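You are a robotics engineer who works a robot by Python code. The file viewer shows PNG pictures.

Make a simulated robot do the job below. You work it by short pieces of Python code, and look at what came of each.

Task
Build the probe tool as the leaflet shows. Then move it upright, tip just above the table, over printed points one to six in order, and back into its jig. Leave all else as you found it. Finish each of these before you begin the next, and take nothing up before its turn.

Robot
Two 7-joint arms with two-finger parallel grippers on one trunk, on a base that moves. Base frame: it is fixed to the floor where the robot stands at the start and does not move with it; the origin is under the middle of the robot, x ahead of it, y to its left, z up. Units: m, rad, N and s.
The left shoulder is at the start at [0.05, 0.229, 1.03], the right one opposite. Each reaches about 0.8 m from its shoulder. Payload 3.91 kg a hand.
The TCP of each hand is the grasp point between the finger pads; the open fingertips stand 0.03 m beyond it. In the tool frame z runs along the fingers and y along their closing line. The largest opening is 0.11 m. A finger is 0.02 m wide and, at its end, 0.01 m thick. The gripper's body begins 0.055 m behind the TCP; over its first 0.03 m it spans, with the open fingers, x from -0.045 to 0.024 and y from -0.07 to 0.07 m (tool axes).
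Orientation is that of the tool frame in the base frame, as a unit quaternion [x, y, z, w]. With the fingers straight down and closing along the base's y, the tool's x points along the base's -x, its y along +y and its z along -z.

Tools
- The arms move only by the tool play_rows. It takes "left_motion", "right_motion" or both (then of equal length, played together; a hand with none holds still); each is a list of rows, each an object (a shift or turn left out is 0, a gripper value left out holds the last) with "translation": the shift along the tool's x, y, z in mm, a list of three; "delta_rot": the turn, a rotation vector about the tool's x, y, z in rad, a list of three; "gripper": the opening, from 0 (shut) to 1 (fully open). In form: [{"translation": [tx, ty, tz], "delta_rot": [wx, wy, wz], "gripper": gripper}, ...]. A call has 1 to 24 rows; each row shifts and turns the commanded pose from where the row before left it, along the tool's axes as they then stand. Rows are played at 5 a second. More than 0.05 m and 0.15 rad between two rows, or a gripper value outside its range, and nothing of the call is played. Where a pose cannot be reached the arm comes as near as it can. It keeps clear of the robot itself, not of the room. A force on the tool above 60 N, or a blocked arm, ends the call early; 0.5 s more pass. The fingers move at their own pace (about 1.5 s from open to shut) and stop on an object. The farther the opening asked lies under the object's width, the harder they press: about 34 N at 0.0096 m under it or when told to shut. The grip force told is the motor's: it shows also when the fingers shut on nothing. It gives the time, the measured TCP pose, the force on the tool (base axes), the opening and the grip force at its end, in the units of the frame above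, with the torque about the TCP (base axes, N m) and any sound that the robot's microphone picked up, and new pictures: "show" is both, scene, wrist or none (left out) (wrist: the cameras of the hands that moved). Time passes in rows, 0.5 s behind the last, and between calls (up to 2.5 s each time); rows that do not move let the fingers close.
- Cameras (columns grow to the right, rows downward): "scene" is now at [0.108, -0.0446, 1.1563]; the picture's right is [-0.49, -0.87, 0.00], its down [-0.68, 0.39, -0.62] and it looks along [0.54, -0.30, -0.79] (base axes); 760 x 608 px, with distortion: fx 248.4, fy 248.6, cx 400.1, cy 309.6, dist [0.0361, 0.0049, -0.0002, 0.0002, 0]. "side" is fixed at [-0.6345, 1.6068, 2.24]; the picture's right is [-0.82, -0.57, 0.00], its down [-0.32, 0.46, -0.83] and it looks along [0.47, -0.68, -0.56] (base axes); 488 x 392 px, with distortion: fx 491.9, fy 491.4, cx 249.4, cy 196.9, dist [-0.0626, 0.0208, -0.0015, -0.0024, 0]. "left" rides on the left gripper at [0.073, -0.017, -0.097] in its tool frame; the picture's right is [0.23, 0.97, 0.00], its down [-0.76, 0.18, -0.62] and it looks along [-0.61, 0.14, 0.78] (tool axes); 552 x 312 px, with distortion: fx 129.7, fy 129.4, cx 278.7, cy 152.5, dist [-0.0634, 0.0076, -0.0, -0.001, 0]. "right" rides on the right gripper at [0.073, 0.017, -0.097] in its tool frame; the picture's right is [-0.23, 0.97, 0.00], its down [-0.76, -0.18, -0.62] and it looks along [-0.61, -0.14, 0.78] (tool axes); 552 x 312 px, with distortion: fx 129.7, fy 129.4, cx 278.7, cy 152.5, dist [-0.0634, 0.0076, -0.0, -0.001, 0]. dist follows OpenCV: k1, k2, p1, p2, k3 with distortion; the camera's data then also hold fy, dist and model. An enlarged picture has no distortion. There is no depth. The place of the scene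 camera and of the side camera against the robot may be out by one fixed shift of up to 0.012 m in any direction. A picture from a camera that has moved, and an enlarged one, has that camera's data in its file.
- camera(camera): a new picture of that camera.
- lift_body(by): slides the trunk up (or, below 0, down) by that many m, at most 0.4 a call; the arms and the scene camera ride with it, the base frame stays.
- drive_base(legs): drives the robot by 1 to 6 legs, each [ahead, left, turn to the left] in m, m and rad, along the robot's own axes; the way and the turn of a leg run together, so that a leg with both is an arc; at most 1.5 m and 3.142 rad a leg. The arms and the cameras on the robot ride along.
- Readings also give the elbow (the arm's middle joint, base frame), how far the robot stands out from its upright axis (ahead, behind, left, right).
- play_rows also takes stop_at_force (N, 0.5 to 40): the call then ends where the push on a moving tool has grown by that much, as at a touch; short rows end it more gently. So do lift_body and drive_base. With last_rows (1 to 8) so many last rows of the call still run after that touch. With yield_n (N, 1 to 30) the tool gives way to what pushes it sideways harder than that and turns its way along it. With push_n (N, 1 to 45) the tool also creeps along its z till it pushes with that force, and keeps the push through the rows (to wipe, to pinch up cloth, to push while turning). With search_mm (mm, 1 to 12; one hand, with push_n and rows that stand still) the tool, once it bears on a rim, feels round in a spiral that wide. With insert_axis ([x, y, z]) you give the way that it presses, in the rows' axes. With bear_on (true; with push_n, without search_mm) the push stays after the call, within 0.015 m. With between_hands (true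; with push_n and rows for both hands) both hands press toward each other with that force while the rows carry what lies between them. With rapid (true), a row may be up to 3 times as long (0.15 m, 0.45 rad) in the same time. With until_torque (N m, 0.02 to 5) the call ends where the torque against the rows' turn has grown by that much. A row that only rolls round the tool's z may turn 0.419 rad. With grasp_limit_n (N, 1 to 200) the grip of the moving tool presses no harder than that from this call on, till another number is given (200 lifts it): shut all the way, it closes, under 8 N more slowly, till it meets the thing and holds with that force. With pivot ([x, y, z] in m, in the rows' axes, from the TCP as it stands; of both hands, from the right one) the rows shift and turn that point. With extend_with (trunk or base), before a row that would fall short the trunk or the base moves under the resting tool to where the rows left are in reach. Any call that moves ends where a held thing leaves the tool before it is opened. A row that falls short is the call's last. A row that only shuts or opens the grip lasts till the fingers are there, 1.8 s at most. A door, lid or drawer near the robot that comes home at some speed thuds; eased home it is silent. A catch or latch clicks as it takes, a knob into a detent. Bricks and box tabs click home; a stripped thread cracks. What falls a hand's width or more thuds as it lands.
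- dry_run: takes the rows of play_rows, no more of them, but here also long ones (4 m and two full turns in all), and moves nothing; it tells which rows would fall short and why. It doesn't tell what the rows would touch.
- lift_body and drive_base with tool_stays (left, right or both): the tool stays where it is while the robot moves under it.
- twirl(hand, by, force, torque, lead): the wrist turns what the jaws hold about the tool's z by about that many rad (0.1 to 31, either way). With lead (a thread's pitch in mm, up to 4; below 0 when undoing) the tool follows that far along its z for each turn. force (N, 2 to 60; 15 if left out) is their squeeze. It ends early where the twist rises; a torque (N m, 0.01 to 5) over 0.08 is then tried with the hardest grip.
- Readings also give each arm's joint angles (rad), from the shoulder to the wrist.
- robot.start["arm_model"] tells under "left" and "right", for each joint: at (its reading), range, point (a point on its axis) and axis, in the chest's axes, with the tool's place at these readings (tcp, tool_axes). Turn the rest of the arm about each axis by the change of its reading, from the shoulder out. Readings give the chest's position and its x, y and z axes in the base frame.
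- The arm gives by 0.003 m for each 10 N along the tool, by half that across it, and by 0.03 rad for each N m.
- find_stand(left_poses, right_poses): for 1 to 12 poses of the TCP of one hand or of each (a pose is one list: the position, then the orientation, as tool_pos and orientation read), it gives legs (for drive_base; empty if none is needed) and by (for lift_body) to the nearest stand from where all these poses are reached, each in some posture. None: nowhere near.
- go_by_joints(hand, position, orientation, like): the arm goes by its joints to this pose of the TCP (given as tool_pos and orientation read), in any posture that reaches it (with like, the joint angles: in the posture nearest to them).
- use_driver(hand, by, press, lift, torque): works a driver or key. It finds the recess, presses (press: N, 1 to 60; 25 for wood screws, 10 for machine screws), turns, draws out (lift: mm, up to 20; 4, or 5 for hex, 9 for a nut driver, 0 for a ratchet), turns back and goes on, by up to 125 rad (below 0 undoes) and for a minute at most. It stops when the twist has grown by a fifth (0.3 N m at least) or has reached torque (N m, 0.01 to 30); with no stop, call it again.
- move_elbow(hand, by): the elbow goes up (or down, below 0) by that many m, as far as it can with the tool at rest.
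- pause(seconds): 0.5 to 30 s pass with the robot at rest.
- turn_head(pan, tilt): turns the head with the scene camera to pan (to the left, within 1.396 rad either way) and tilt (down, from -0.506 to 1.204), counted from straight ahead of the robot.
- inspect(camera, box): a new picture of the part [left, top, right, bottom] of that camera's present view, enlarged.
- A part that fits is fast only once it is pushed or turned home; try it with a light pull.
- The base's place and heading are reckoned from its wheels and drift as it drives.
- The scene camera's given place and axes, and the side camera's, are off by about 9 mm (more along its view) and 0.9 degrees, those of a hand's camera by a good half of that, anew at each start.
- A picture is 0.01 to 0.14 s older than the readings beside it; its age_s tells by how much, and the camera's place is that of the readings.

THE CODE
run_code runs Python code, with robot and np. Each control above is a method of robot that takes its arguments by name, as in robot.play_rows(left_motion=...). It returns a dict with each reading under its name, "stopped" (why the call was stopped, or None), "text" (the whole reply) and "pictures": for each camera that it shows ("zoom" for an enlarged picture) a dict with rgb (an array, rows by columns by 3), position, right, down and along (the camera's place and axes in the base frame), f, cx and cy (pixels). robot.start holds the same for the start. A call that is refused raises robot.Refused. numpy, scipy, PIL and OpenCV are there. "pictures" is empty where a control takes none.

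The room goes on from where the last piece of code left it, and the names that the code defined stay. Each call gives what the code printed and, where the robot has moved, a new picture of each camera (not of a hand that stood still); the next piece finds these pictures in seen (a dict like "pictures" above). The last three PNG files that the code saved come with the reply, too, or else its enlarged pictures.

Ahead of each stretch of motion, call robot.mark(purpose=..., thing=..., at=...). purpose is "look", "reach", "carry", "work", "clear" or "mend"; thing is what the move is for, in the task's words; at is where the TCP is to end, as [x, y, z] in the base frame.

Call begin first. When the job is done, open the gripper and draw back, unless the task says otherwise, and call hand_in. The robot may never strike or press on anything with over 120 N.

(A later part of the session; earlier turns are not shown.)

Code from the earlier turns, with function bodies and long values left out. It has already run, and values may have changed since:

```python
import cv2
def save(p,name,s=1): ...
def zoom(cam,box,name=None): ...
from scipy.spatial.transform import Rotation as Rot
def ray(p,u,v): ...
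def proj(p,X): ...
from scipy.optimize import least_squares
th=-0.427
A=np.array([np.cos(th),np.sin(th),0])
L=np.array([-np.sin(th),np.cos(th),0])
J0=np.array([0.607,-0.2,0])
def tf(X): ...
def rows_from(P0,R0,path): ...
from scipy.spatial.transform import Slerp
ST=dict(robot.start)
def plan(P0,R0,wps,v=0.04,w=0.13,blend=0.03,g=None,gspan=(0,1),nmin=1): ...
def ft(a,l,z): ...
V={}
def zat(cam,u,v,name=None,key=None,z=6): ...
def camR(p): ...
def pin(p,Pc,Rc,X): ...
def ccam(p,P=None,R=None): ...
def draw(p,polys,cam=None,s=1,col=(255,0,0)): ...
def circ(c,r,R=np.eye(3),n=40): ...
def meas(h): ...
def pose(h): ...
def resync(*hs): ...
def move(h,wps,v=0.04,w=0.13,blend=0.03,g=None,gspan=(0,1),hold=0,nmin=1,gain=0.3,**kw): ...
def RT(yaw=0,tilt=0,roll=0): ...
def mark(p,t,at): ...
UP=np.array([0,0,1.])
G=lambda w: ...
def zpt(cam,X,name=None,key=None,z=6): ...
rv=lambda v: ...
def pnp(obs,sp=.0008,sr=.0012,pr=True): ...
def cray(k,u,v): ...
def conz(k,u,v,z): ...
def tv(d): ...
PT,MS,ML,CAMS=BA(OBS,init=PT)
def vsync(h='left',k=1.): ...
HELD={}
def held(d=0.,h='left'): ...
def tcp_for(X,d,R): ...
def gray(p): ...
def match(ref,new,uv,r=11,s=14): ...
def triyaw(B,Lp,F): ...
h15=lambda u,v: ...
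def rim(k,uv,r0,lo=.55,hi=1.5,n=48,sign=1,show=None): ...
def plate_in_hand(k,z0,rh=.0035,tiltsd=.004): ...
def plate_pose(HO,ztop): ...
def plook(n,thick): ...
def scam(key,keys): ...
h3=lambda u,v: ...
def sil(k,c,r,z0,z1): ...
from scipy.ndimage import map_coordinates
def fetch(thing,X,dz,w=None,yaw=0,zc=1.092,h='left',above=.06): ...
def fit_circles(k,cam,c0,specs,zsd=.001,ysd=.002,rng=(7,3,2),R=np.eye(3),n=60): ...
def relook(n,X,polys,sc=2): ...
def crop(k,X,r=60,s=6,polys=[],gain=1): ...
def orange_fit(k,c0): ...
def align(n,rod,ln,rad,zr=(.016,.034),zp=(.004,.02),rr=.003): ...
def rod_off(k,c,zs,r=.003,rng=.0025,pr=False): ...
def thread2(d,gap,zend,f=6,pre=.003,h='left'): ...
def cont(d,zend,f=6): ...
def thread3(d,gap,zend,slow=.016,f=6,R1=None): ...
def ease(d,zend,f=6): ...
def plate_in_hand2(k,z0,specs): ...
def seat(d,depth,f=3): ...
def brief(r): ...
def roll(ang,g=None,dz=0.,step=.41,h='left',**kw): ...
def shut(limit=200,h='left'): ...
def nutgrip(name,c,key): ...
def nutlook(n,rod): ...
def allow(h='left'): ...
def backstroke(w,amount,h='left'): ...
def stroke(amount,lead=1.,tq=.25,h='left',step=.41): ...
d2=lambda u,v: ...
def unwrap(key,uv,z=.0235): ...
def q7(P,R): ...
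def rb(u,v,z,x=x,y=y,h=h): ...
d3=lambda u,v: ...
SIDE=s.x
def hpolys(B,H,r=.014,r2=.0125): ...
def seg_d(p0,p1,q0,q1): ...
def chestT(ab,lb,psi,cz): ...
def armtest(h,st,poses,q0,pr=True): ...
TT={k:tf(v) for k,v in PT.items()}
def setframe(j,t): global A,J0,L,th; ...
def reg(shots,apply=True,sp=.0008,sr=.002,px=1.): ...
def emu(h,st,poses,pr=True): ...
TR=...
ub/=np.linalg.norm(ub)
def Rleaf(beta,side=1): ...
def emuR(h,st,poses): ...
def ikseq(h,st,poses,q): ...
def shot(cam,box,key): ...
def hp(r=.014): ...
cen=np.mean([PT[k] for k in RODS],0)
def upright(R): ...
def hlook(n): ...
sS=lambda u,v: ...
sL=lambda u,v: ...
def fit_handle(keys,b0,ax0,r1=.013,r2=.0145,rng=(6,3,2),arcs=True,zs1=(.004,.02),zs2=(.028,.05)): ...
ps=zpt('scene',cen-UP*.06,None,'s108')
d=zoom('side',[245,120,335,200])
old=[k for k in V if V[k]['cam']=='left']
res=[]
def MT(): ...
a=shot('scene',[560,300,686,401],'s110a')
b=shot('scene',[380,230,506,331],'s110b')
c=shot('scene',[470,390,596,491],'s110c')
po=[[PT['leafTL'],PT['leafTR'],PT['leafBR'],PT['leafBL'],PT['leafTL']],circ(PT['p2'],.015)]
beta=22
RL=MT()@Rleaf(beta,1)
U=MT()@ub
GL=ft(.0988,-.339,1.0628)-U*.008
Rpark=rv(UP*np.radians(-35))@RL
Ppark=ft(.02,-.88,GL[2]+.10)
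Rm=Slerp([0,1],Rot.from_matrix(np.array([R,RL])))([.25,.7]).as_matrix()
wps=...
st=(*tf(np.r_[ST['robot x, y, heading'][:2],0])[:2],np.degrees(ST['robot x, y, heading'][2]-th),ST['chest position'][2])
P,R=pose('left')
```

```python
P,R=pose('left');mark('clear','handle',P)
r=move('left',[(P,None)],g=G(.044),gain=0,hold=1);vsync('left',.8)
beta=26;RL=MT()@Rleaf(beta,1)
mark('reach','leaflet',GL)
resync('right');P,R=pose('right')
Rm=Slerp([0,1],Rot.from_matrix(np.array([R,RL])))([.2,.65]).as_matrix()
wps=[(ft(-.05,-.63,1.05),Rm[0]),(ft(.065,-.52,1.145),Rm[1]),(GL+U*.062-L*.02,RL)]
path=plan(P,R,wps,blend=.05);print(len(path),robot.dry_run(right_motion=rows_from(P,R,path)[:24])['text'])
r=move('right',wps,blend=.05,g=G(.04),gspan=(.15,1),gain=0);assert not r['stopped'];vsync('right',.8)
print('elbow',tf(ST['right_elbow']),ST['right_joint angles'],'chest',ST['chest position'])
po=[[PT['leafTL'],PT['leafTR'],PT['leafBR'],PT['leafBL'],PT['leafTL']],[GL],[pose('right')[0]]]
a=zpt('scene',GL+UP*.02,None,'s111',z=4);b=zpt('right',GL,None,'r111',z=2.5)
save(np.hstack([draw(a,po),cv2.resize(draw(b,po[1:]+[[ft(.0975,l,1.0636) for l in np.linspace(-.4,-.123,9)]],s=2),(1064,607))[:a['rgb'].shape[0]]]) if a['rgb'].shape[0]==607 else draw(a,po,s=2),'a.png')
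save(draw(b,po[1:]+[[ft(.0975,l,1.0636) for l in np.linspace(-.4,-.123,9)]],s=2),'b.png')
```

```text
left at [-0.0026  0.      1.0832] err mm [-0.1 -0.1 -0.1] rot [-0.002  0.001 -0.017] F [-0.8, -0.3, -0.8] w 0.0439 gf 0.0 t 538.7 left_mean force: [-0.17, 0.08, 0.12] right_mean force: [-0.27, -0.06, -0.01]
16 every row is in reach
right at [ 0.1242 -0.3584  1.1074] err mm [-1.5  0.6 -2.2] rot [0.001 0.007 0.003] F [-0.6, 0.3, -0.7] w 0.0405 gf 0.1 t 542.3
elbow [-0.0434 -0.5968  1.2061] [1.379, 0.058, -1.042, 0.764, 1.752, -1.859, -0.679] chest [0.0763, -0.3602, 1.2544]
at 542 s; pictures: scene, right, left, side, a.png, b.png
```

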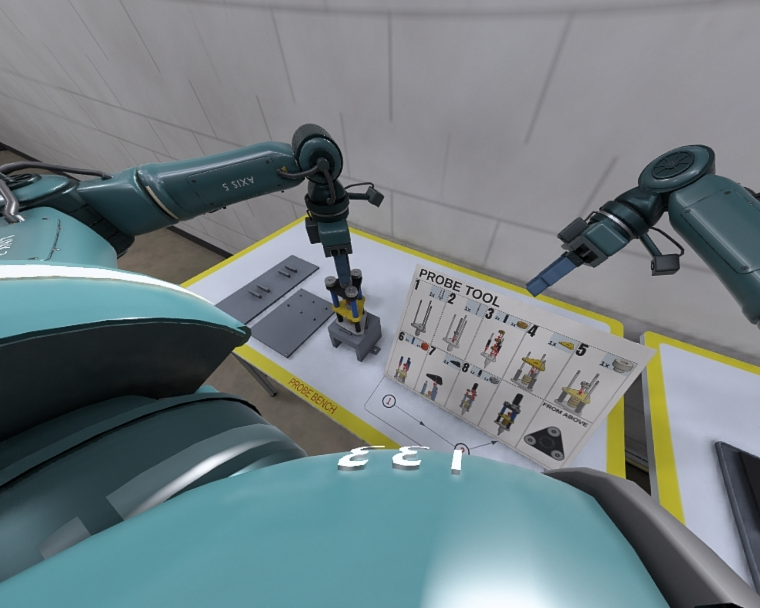

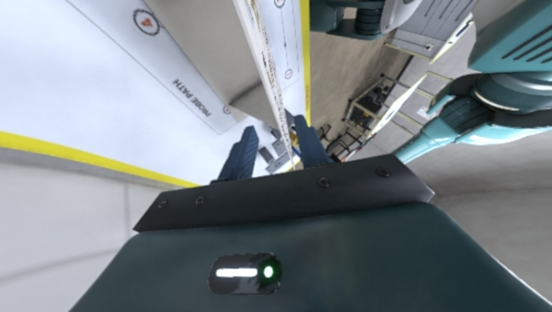

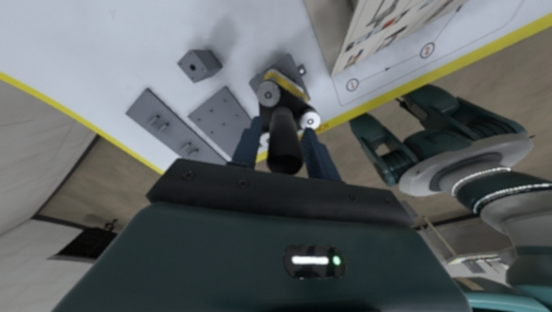

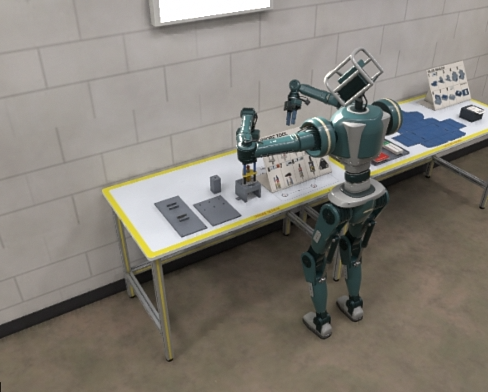

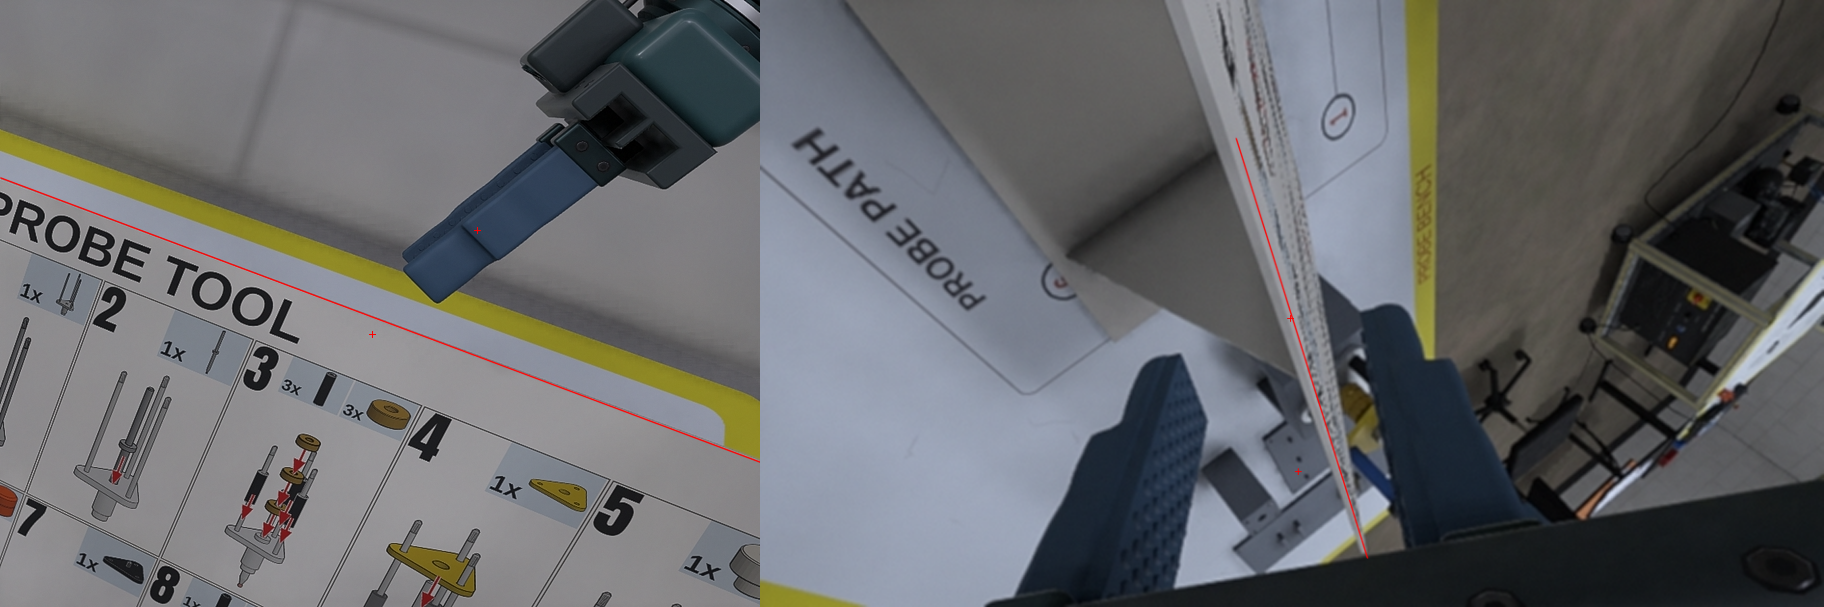

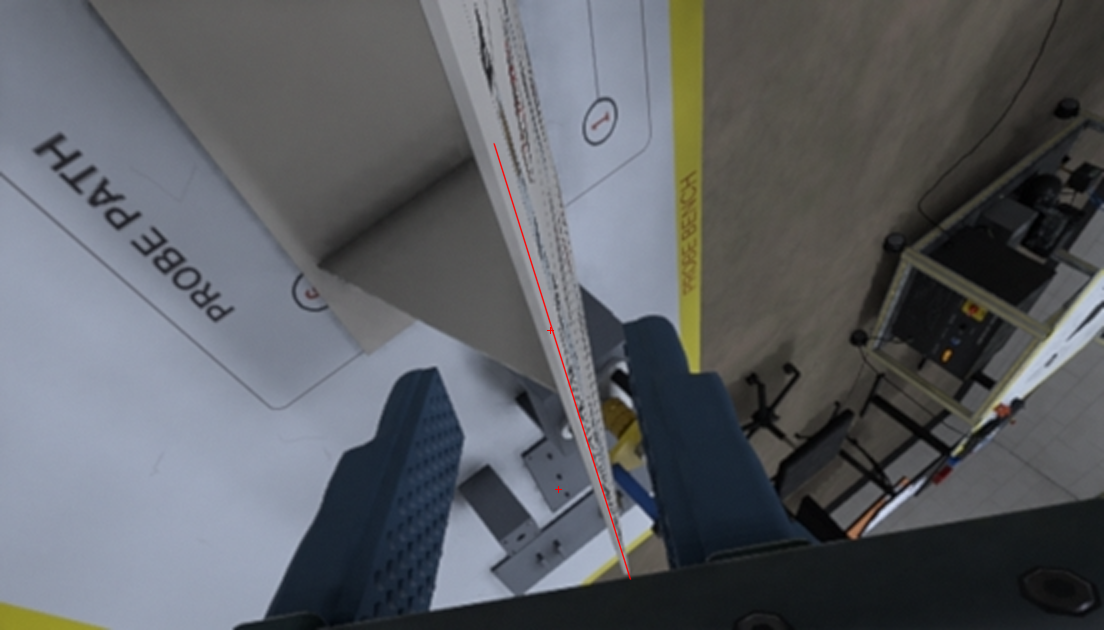

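```python
p=robot.camera(camera='right')['pictures']['right'];o,d=ray(p,147,22);print('p4 approx',tf(o+d*(.801-o[2])/d[2]))
r=move('right',[(GL+U*.03-L*.008,RL),(GL,None)],v=.025,g=G(.022),gspan=(.5,1),gain=0);assert not r['stopped'];vsync('right',.8)
print('off',MT().T@(pose('right')[0]-GL)*1000)
r=move('right',[(pose('right')[0],None)],g=0,gain=0,hold=4);vsync('right',.8)
LG=pose('right');LG_q=ST['right_joint angles']
mark('carry','leaflet',Ppark)
r=move('right',[(LG[0]+UP*.02,None)],v=.006,stop_at_force=15,gain=0,hold=2);print(ST['right_wrist_torque'])
a=shot('scene',[370,240,680,488],'s112');save(draw(a,po[:1],s=2),'a.png')
```

```text
p4 approx [ 0.1613 -0.4328  0.801 ]
right at [ 0.0972 -0.3387  1.0564] err mm [2.4 0.3 0.5] rot [ 0.001 -0.005 -0.006] F [-0.1, -0.2, 0.3] w 0.0225 gf 0.0 t 543.5
off [ 1.2497 -0.1807  0.3323]
right at [ 0.0948 -0.3407  1.0567] err mm [-1.3 -1.6  0.5] rot [0.007 0.001 0.003] F [-0.1, -0.6, 0.5] w 0.0028 gf 34.2 t 545.5 left_mean force: [-0.04, -0.08, 0.05] right_mean force: [-0.01, -0.1, 0.68]
right at [ 0.0966 -0.3398  1.077 ] err mm [0.8 0.2 1.1] rot [-0.006 -0.007 -0.002] F [0.3, 0.1, -1.0] w 0.0028 gf 33.4 t 547.3 left_mean force: [-0.15, 0.05, -0.14] right_mean force: [0.14, 0.09, -2.92]
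[-0.08, -0.14, -0.01]
at 547 s; pictures: scene, right, side, a.png
```

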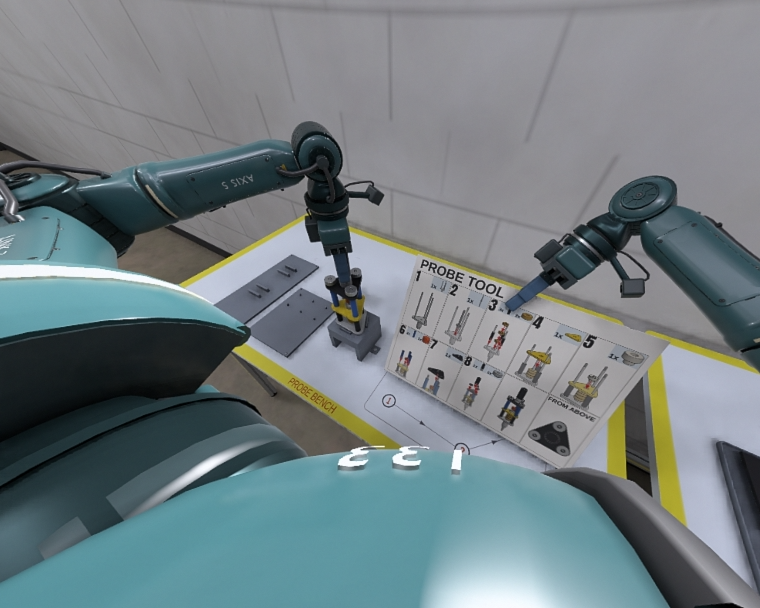

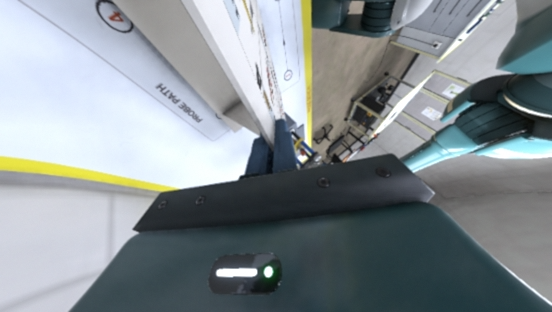

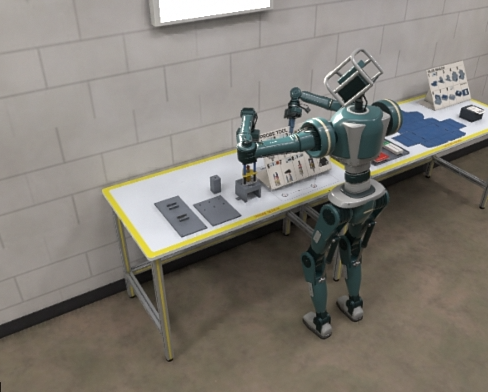

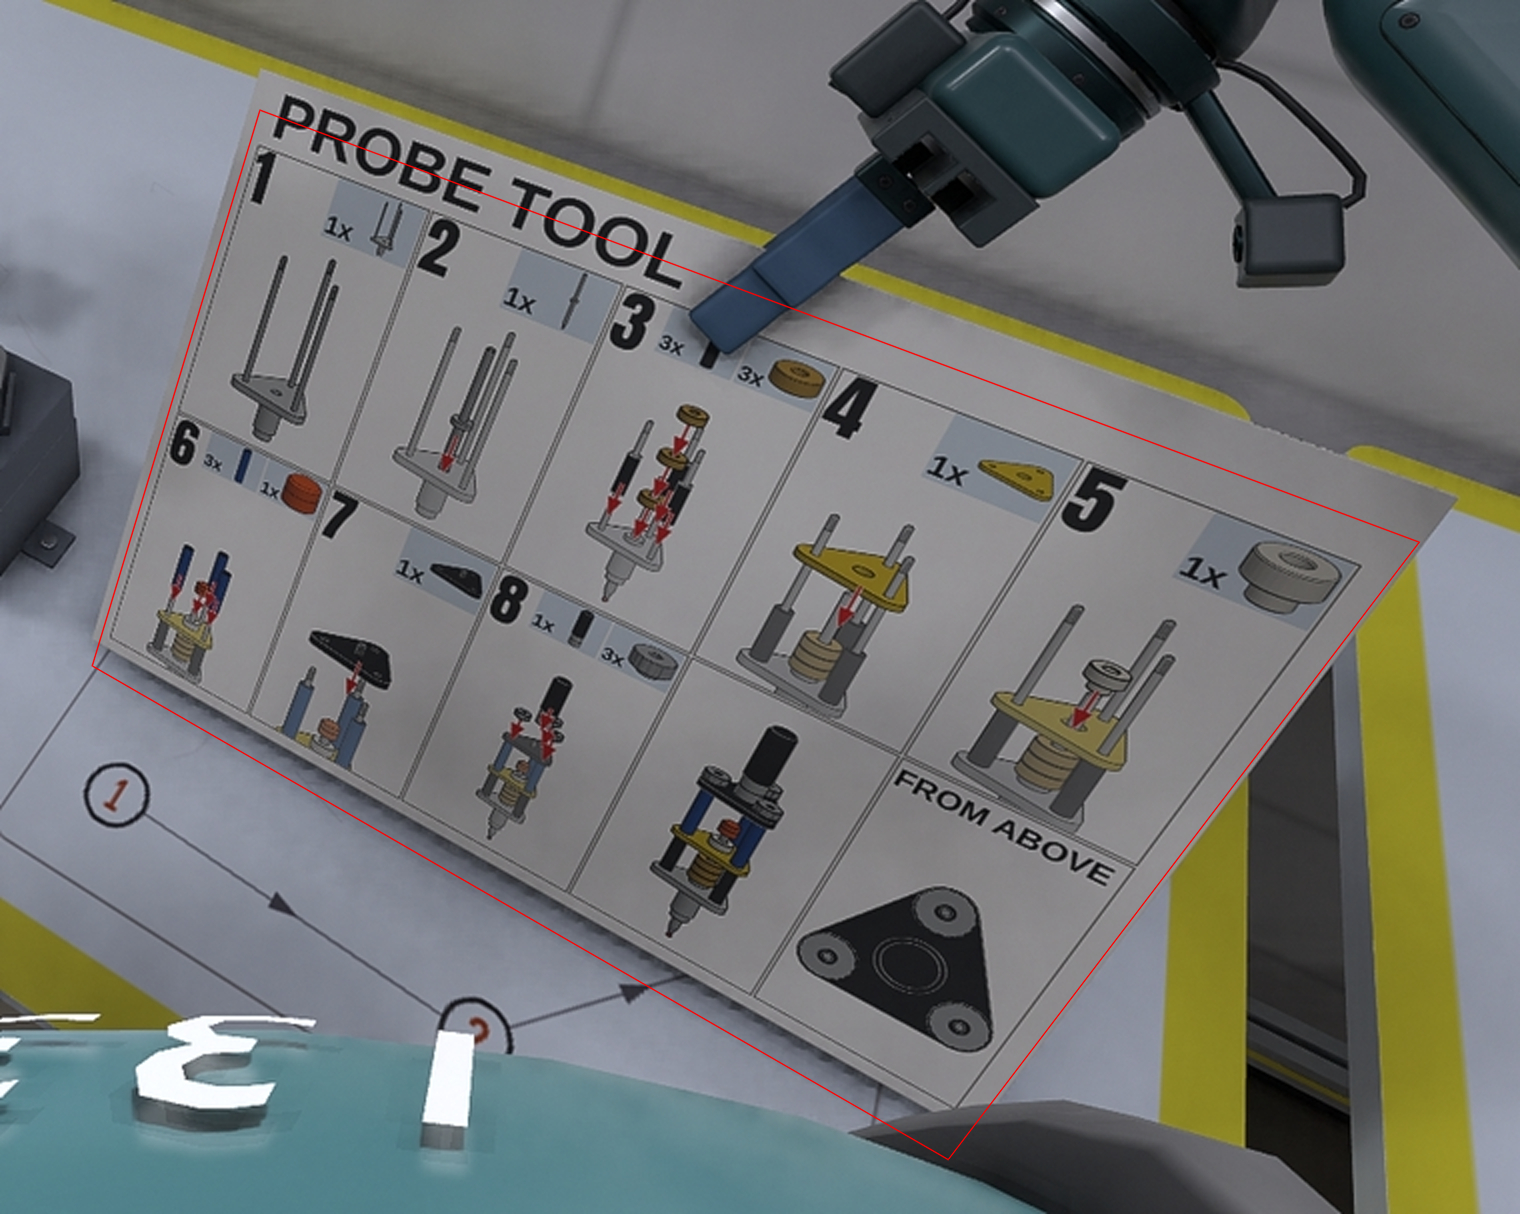

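```python
def Rz(d): return rv(UP*np.radians(d))
zp=LG[0][2]+.09
Ppark=ft(.025,-.87,zp);Rpark=Rz(-33)@LG[1]
LPATH=[(ft(.09,-.42,zp-.02),Rz(-3)@LG[1]),(ft(.085,-.62,zp),Rz(-15)@LG[1]),(Ppark,Rpark)]
P,R=pose('right');path=plan(P,R,LPATH,v=.032,blend=.06);print(len(path),robot.dry_run(right_motion=rows_from(P,R,path)[:24])['text'])
r=move('right',LPATH,v=.032,blend=.06,gain=0);assert not r['stopped'];vsync('right',.8)
print('elbow',tf(ST['right_elbow']),ST['right_joint angles'],'chest',ST['chest position'],ST['right_wrist_torque'])
a=shot('scene',[420,290,630,458],'s113');save(cv2.resize(a['rgb'],None,fx=2,fy=2),'a.png')
```

```text
20 every row is in reach
right at [ 0.026  -0.8691  1.1485] err mm [1.  0.9 2.6] rot [-0.012 -0.003 -0.003] F [0.1, 0.0, -3.2] w 0.0028 gf 34.2 t 551.8
elbow [-0.2271 -0.8776  1.2481] [1.494, 1.223, -1.269, 0.942, 2.059, -2.016, -0.972] chest [0.0758, -0.361, 1.2529] [-0.15, -0.04, -0.03]
at 552 s; pictures: scene, right, side, a.png
```

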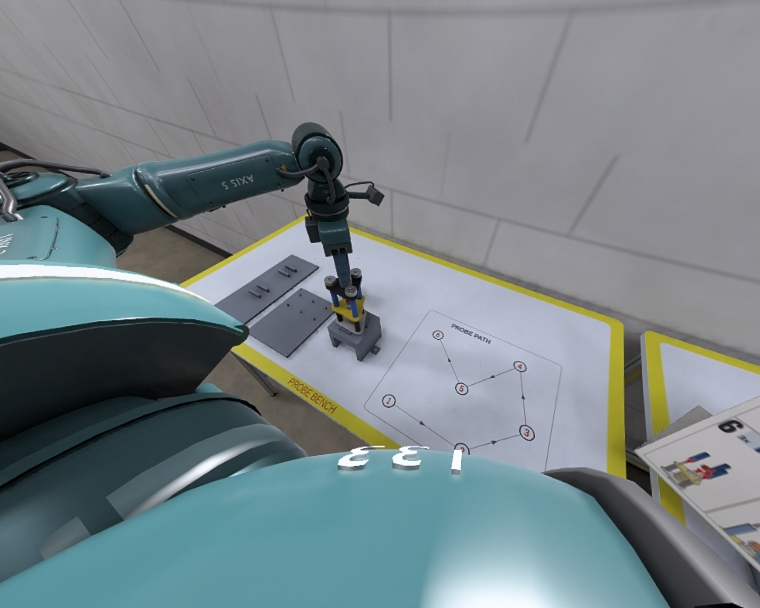

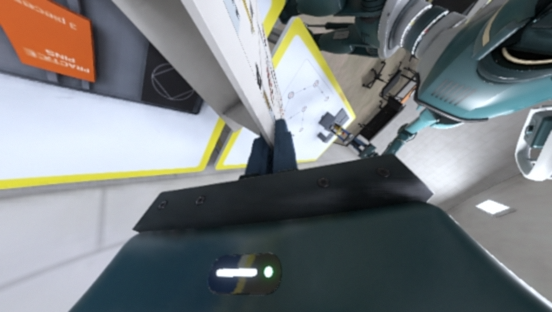

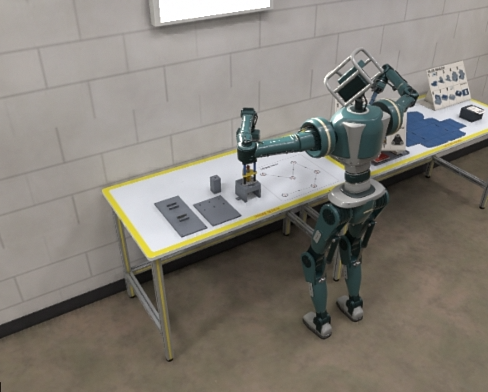

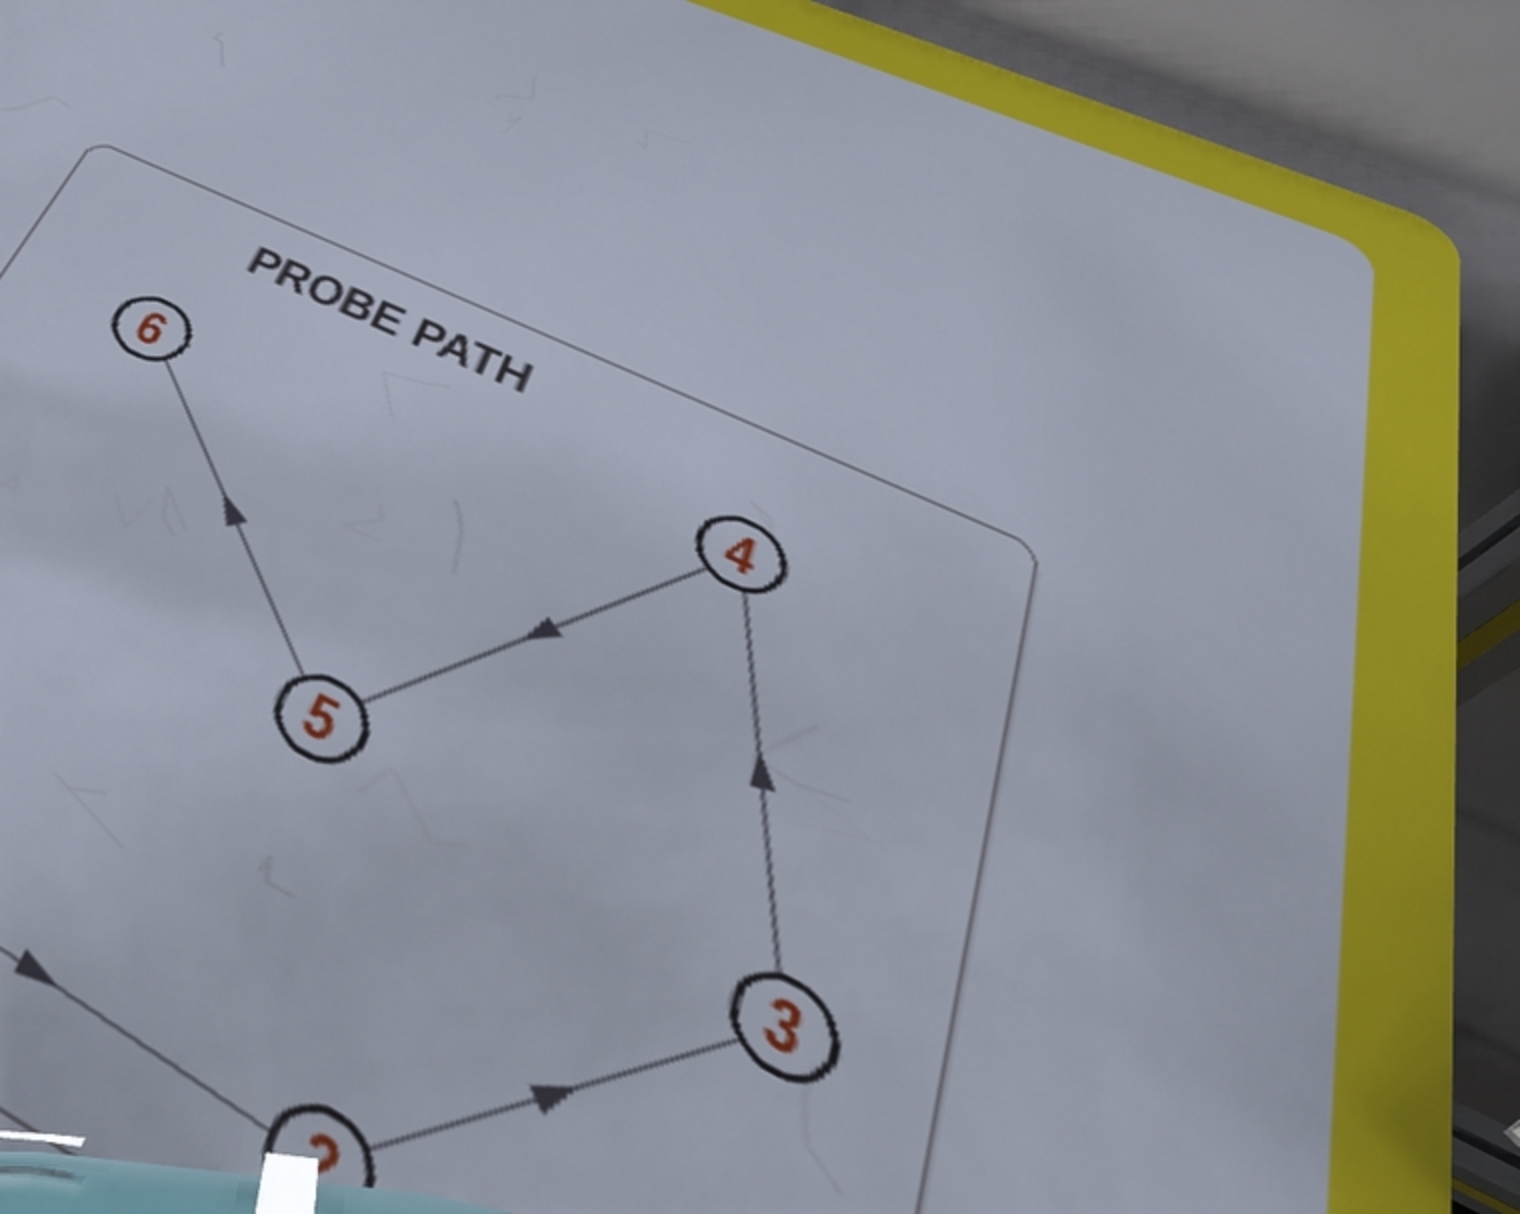

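```python
REFS={'s101a':{'hBL':d2(681,163),'t1BR':d2(320,86),'boltR':d2(1025,1078),'t2BL':d2(137,359)},'s101b':{'p1':d2(470,800)},'s101c':{'t1BL':d2(898,67),'t2FL':d2(442,881),'t2FR':d2(844,1134),'t1FR':d2(350,811)}}
BOX={'s101a':[290,260,416,361],'s101b':[350,335,476,436],'s101c':[215,250,341,361]}
def sreg(n,extra=(),qmin=.88):
    obs={}
    for k,ob in REFS.items():
        key=f's{n}{k[-1]}';p=shot('scene',BOX[k],key);a,b=gray(V[k]),gray(p);obs[key]={}
        for nm,uv in ob.items():
            try: w,q=match(a,b,uv)
            except Exception as e: continue
            if q>qmin: obs[key][nm]=w
    for k in extra: obs[k]={}
    print([n for o in obs.values() for n in o]);pnp(obs,sp=.001,sr=.002)
sreg(114,['s113'])
def fit_ring(k,X,r=.015):
    p=V[k];g=cv2.GaussianBlur(gray(p),(0,0),.8);cam=CAMS.get(k) or ccam(p);t=np.linspace(0,2*np.pi,72,endpoint=False);c=np.array(X,float)
    for it in range(3):
        rr=np.arange(.011,.019,.0001);pts=[]
        for a in t:
            e=np.array([np.cos(a),np.sin(a),0]);uv=pin(p,*cam,c+rr[:,None]*e);v=map_coordinates(g,[uv[:,1],uv[:,0]],order=1,mode='nearest');i=np.argmin(v)
            if 0<i<len(rr)-1 and v[i]<.6*v.max(): pts.append(c+rr[i]*e)
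        pts=np.array(pts);s=least_squares(lambda x:(np.linalg.norm(pts[:,:2]-x[:2],axis=1)-x[2])*1e3,np.r_[c[:2],r],loss='cauchy',f_scale=.3,x_scale=.001);c[:2]=s.x[:2]
    return c,s.x[2],len(pts)
for n,uv in dict(p2=(319,1163),p3=(784,1027),p4=(741,554),p5=(321,718),p6=(151,328)).items():
    X,r_,m=fit_ring('s113',conz('s113',*d2(*uv),.801));print(n,tf(X),round(r_*1e3,2),m,tf(PT[n]) if n in PT else '')
    if n!='p2': TT[n]=tf(X)
X,r_,m=fit_ring('s114b',PT['p1']);print('p1',tf(X),r_,m);TT['p1']=tf(X);setframe(J0,th)
save(cv2.resize(V['s114a']['rgb'],None,fx=2,fy=2),'a.png')
a=zat('right',322,112,None,'r114',z=5);save(cv2.resize(a['rgb'],None,fx=2.5,fy=2.5),'b.png')
d=zoom('side',[222,160,304,225]);d['cam']='side';V['sd114']=d;CAMS['sd114']=(np.array(d['position']),rv(SIDE)@camR(d));save(draw(d,[[ft(-.002,-.001,z)] for z in(.801,.811)]+[[PT['p%d'%i]] for i in range(1,7)],cam=CAMS['sd114'],s=3),'c.png')
```

```text
['t1BR', 'boltR', 't2BL', 'p1', 't1BL', 't2FR']
pnp [ 0.7  0.6 -0.5 -1.1 -0.1 -0.1] res [ 0.1 -0.5  2.  -0.3 -0.   0.3 -2.3 -0.5  0.   0.4  0.   0.9]
p2 [-0.1114 -0.3606  0.801 ] 14.89 42 [-0.1126 -0.3604  0.801 ]
p3 [-0.0016 -0.47    0.801 ] 14.9 72 
p4 [ 0.158 -0.42   0.801] 14.92 72 
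p5 [ 0.0182 -0.3106  0.801 ] 14.94 72 
p6 [ 0.1378 -0.1908  0.801 ] 14.93 72 
p1 [-0.1017 -0.1715  0.801 ] 0.014879216645020418 72
at 552 s; pictures: a.png, b.png, c.png
```

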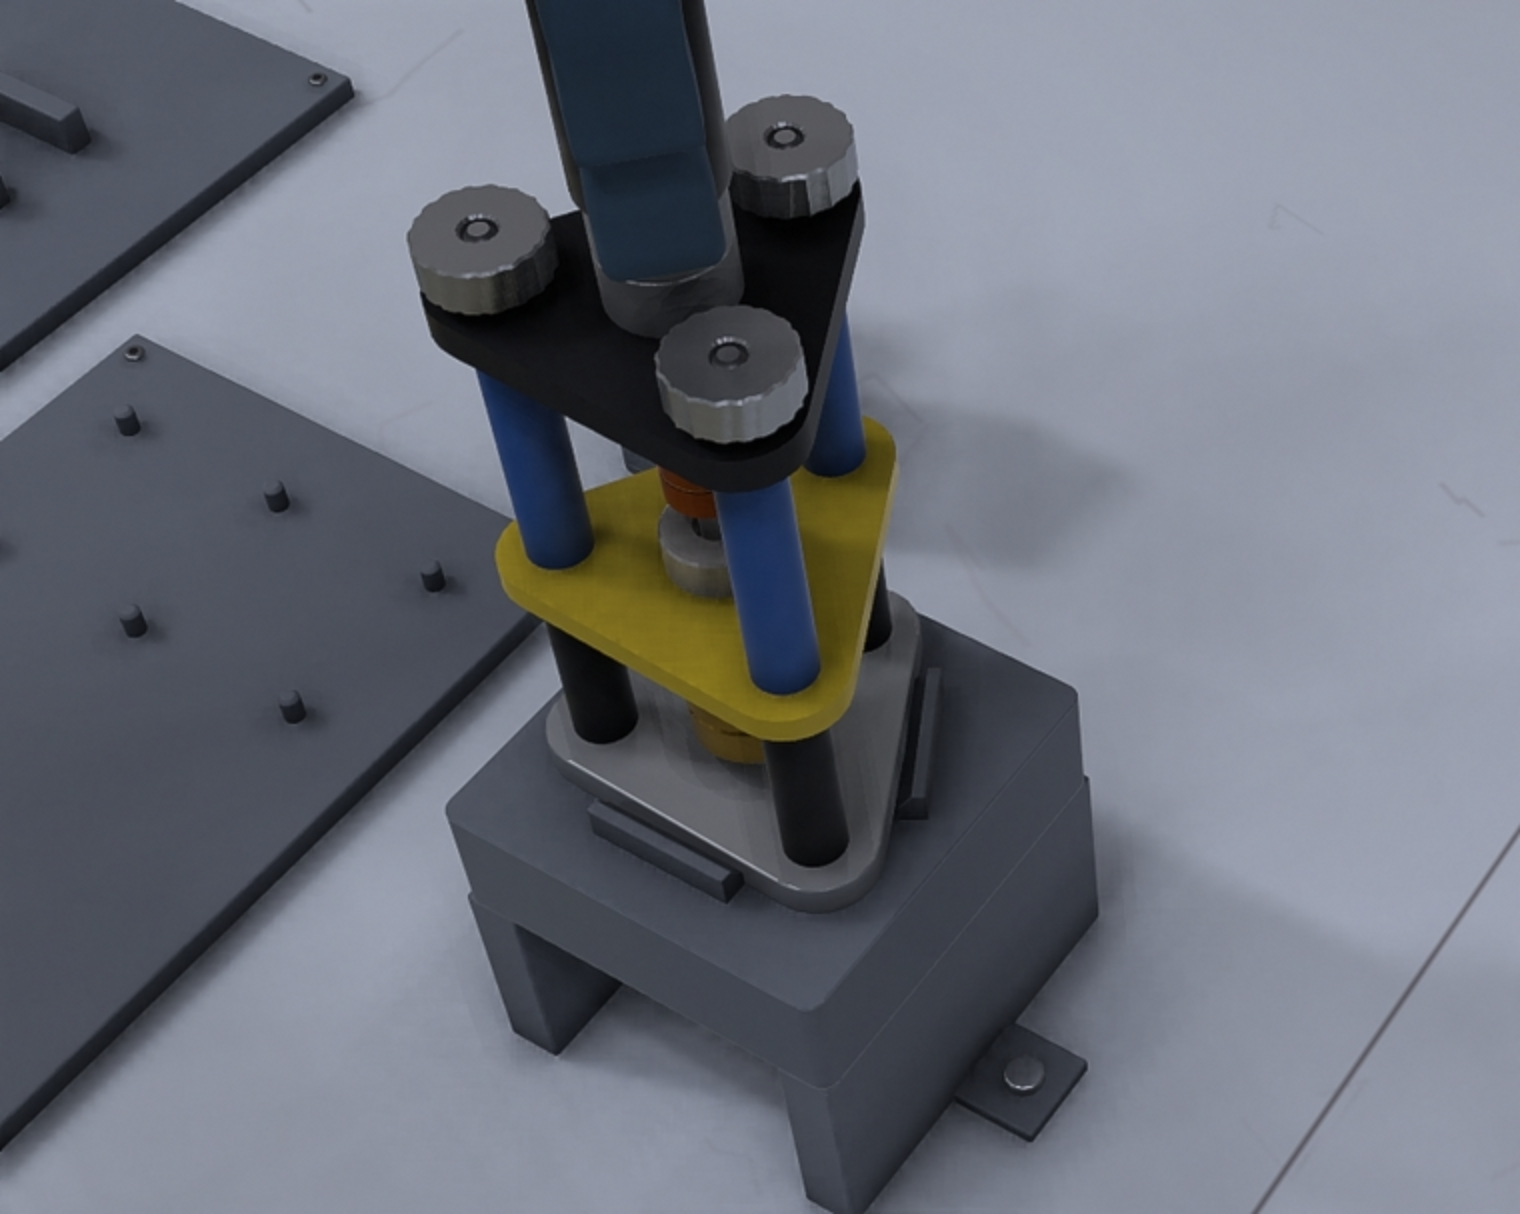

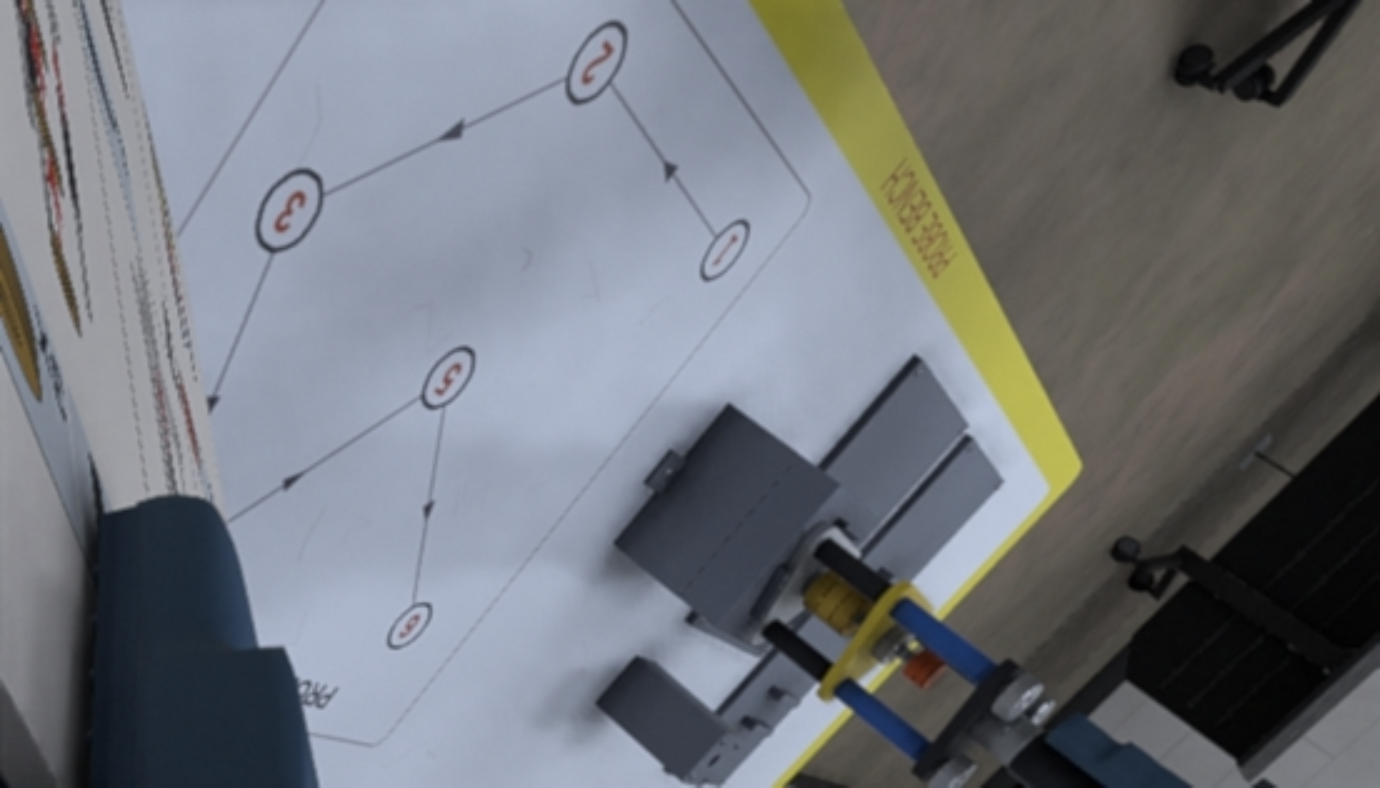

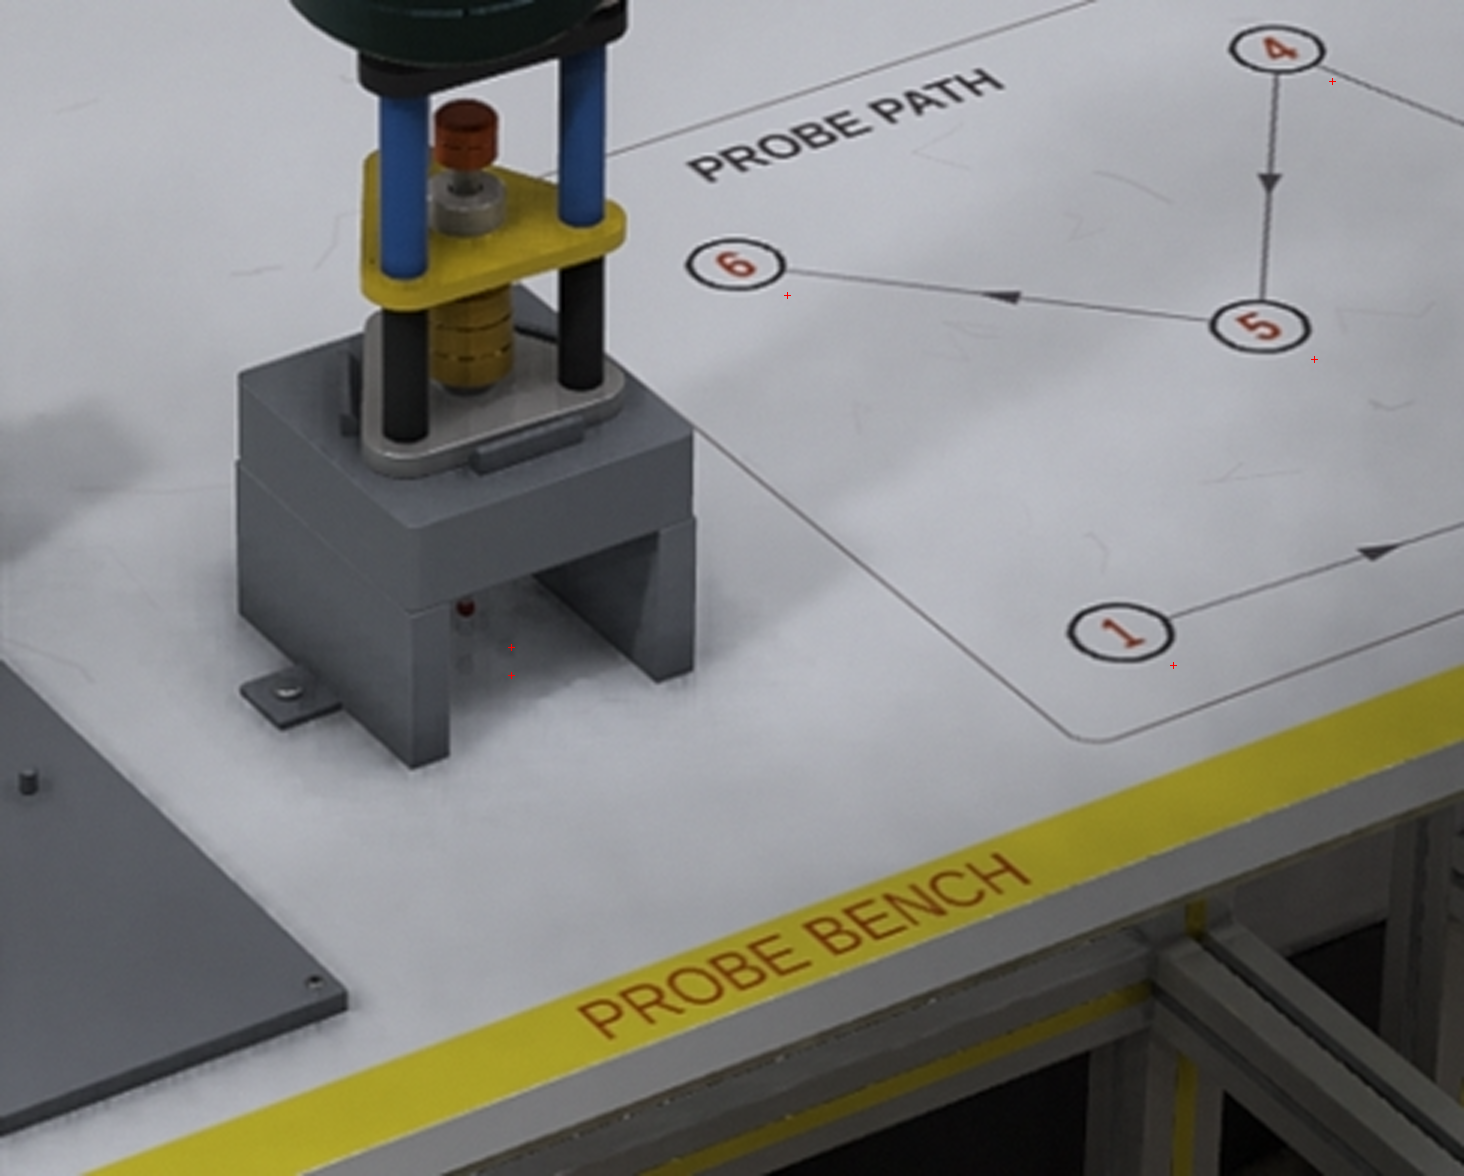

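```python
TT['p2']=np.array([-.1118,-.3605,.801]);setframe(J0,th)
def freecam(k,obs,cam0,sp=.02,sr=.05):
    p=V[k];X=np.array([PT[n] for n in obs]);uv=np.array(list(obs.values()))
    s=least_squares(lambda x:np.r_[(pin(p,cam0[0]+x[:3],rv(x[3:])@cam0[1],X)-uv).ravel()/.4,x[:3]/sp,x[3:]/sr],np.zeros(6),x_scale=.001)
    print(k,(s.x*1000).round(1),(s.fun[:-6]*.4).round(1));CAMS[k]=(cam0[0]+s.x[:3],rv(s.x[3:])@cam0[1]);return s.x
d=V['sd114'];SX=freecam('sd114',{'p1':d3(1121,632),'p4':d3(1277,48),'p5':d3(1260,326),'p6':d3(736,264),'bolt':d3(287,688),'t2FR':d3(315,981)},(np.array(d['position']),camR(d)),sp=.03)
def sideshot(X,key,w=82):
    p=V['sd114'];q=robot.camera(camera='side')['pictures']['side'];q=dict(q,position=np.array(q['position'])+SX[:3]);Rc=rv(SX[3:])@camR(q);q.update(right=Rc[:,0],down=Rc[:,1],along=Rc[:,2]);u,v=proj(q,X)
    d=zoom('side',[int(u-w/2),int(v-w*.4),int(u+w/2),int(v+w*.4)]);d['cam']='side';V[key]=d;CAMS[key]=(np.array(d['position'])+SX[:3],rv(SX[3:])@camR(d));return d
def onaxis(k,uv,X):
    o,d=cray(k,*uv);s=((X-o)[:2]@d[:2])/(d[:2]@d[:2]);Y=o+d*s;return Y,np.cross(np.r_[d[:2],0]/np.linalg.norm(d[:2]),(Y-X)*[1,1,0])[2]
RODN={k:conz('s114a',*d2(*uv),1.0327) for k,uv in dict(rodB=(785,136),rodL=(478,229),rodR=(728,353)).items()}
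cen=np.mean(list(RODN.values()),0);print({k:tf(v) for k,v in RODN.items()},'cen',tf(cen))
ang=np.mean([np.degrees((np.arctan2((v-cen)@L,(v-cen)@A)-np.radians(a)+np.pi)%(2*np.pi)-np.pi) for v,a in zip(RODN.values(),(0,120,-120))]);print('frame yaw',ang)
Y,m=onaxis('sd114',d3(465,606),ft(-.002,-.001,0));print('ball centre',tf(Y),m)
d25=lambda u,v:((u+.5)/2.5-.5,(v+.5)/2.5-.5)
RX=freecam('r114',{'p1':d25(725,250),'p2':d25(596,62),'p3':d25(290,210),'p5':d25(448,378),'p6':d25(410,625)},ccam(V['r114']),sp=.005,sr=.01)
P,R=pose('left');print(tf(P),tv(P-cen))
zt=P[2]-.005
print(robot.dry_run(left_motion=rows_from(P,R,[(P+UP*.10,R,None),(np.r_[PT['p1'][:2],P[2]+.09],R,None)]+[(np.r_[PT['p%d'%i][:2],zt],R,None) for i in range(1,7)]+[(np.r_[PT['p6'][:2],P[2]+.1],R,None),(P+UP*.1,R,None),(P,R,None)]))['text'])
```

```text
sd114 [ -2.6  16.9  10.2 -10.   -4.9 -11.4] [ 0.1 -0.5 -0.1  0.6 -0.1 -0.1  0.1 -0.2  0.2 -0.5 -0.3  0.8]
{'rodB': array([ 0.0323, -0.0021,  1.0327]), 'rodL': array([-0.0178,  0.029 ,  1.0327]), 'rodR': array([-0.0198, -0.0297,  1.0327])} cen [-0.0018 -0.0009  1.0327]
frame yaw -1.9401909702259015
ball centre [-0.0022 -0.0013  0.8134] -0.0003718977124952894
r114 [ 7.5  8.9  3.2  3.6  9.2 -2.2] [-0.2 -0.   0.3  0.1 -0.1  0.2  0.2 -0.2 -0.1 -0.1]
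[-0.0028 -0.0009  1.0831] [-1.1  0.  50.4]
every row is in reach
at 552 s; pictures: scene, side
```

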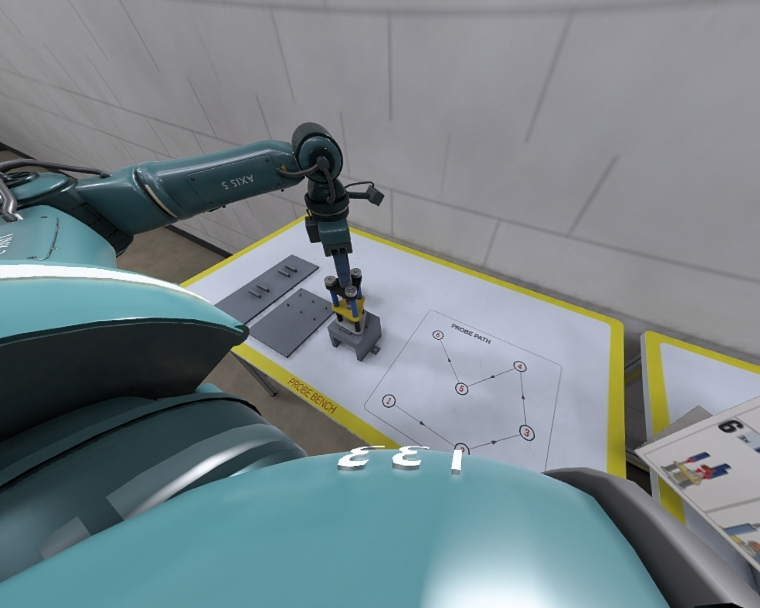

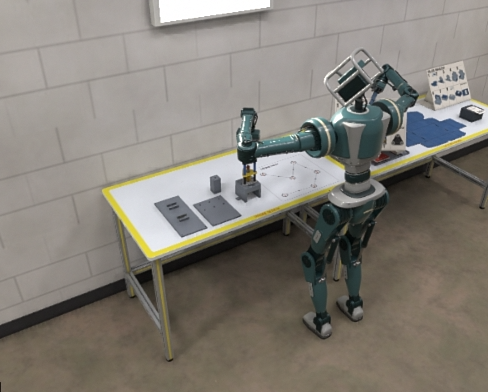

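```python
P,R=pose('left');YAW=np.degrees(np.arctan2(-R[0,1],R[1,1])-th);print('yaw',YAW)
mark('reach','probe tool',np.r_[cen[:2],P[2]])
r=move('left',[(np.r_[cen[:2],P[2]],RT(YAW))],g=0,gain=0,hold=4);vsync('left',.6);print(ST['left_wrist_torque'])
TG=pose('left');TG_meas=meas('left');TIP0=np.r_[cen[:2],.811]
HELD.clear();HELD.update(name='tool',top=np.array([0,0,0.])+TG[1].T@(np.r_[cen[:2],1.1105]-TG[0]),ax=np.array([0,0,-1.]));TL=1.1105-.811
print(HELD,'tip',tv(held(TL)-TIP0))
a=zpt('left',cen-UP*.1,None,'l115',z=3);sreg(115)
RW=RT(YAW);T1=tcp_for(PT['p1']+UP*.007,TL,RW)
mark('carry','probe tool',T1)
P=TG[0]
r=move('left',[(P+UP*.105,RW),(np.r_[ft(-.06,-.10,0)[:2],P[2]+.10],None),(T1+UP*.04,None),(T1,None)],v=.022,blend=.018,gain=0,hold=2);assert not r['stopped'];vsync('left',.8)
print('tip vs p1',tv(held(TL)-PT['p1']),ST['left_wrist_torque'],ST['left_joint angles'])
def tiplook(n,pt):
    X=PT[pt];po=[[held(TL-.0025)],[X],[held(TL-.0025),held(TL-.08)]]
    d=sideshot(X+UP*.05,f'sd{n}');a=zpt('right',X+UP*.05,None,f'r{n}',z=6);c=ccam(a);CAMS[f'r{n}']=(c[0]+RX[:3],rv(RX[3:])@c[1]);s=zpt('scene',X+UP*.03,None,f's{n}')
    save(draw(d,[],cam=CAMS[f'sd{n}'],s=3),'a.png');save(draw(a,[],cam=CAMS[f'r{n}'],s=2.5),'b.png');save(draw(s,po[:2],s=2),'c.png')
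tiplook(116,'p1')
```

```text
yaw 136.59614006083225
left at [-0.0015 -0.0012  1.0831] err mm [ 0.3 -0.3  0. ] rot [ 0.001 -0.003 -0.003] F [0.2, 0.9, 0.0] w 0.0282 gf 34.1 t 552.8 left_mean force: [0.59, 0.42, -0.08] right_mean force: [-0.07, 0.04, -2.99]
[-0.11, 0.07, 0.01]
{'name': 'tool', 'top': array([-0.0005, -0.0002, -0.0277]), 'ax': array([ 0.,  0., -1.])} tip [0.7 0.2 0. ]
['t1BR', 'boltR', 't2BL', 'p1', 't1BL', 't2FR']
pnp [ 0.5  0.4 -0.3 -1.3 -0.   0.2] res [ 0.1 -0.5  1.4 -0.4 -0.1  0.2 -1.2 -0.4  0.1  0.5 -0.1  0.7]
left at [-0.1013 -0.1712  1.0793] err mm [ 0.1  0.8 -0.5] rot [ 0.004 -0.001 -0.004] F [-0.1, 1.1, -8.8] w 0.0282 gf 34.0 t 557.7 left_mean force: [0.25, -0.01, -8.74] right_mean force: [0.2, 0.02, -2.9]
tip vs p1 [0.3 0.5 6.6] [0.0, 0.0, -0.01] [1.316, 1.012, -1.293, 2.435, -1.613, 1.716, 0.646]
at 558 s; pictures: scene, left, side, a.png, b.png, c.png
```

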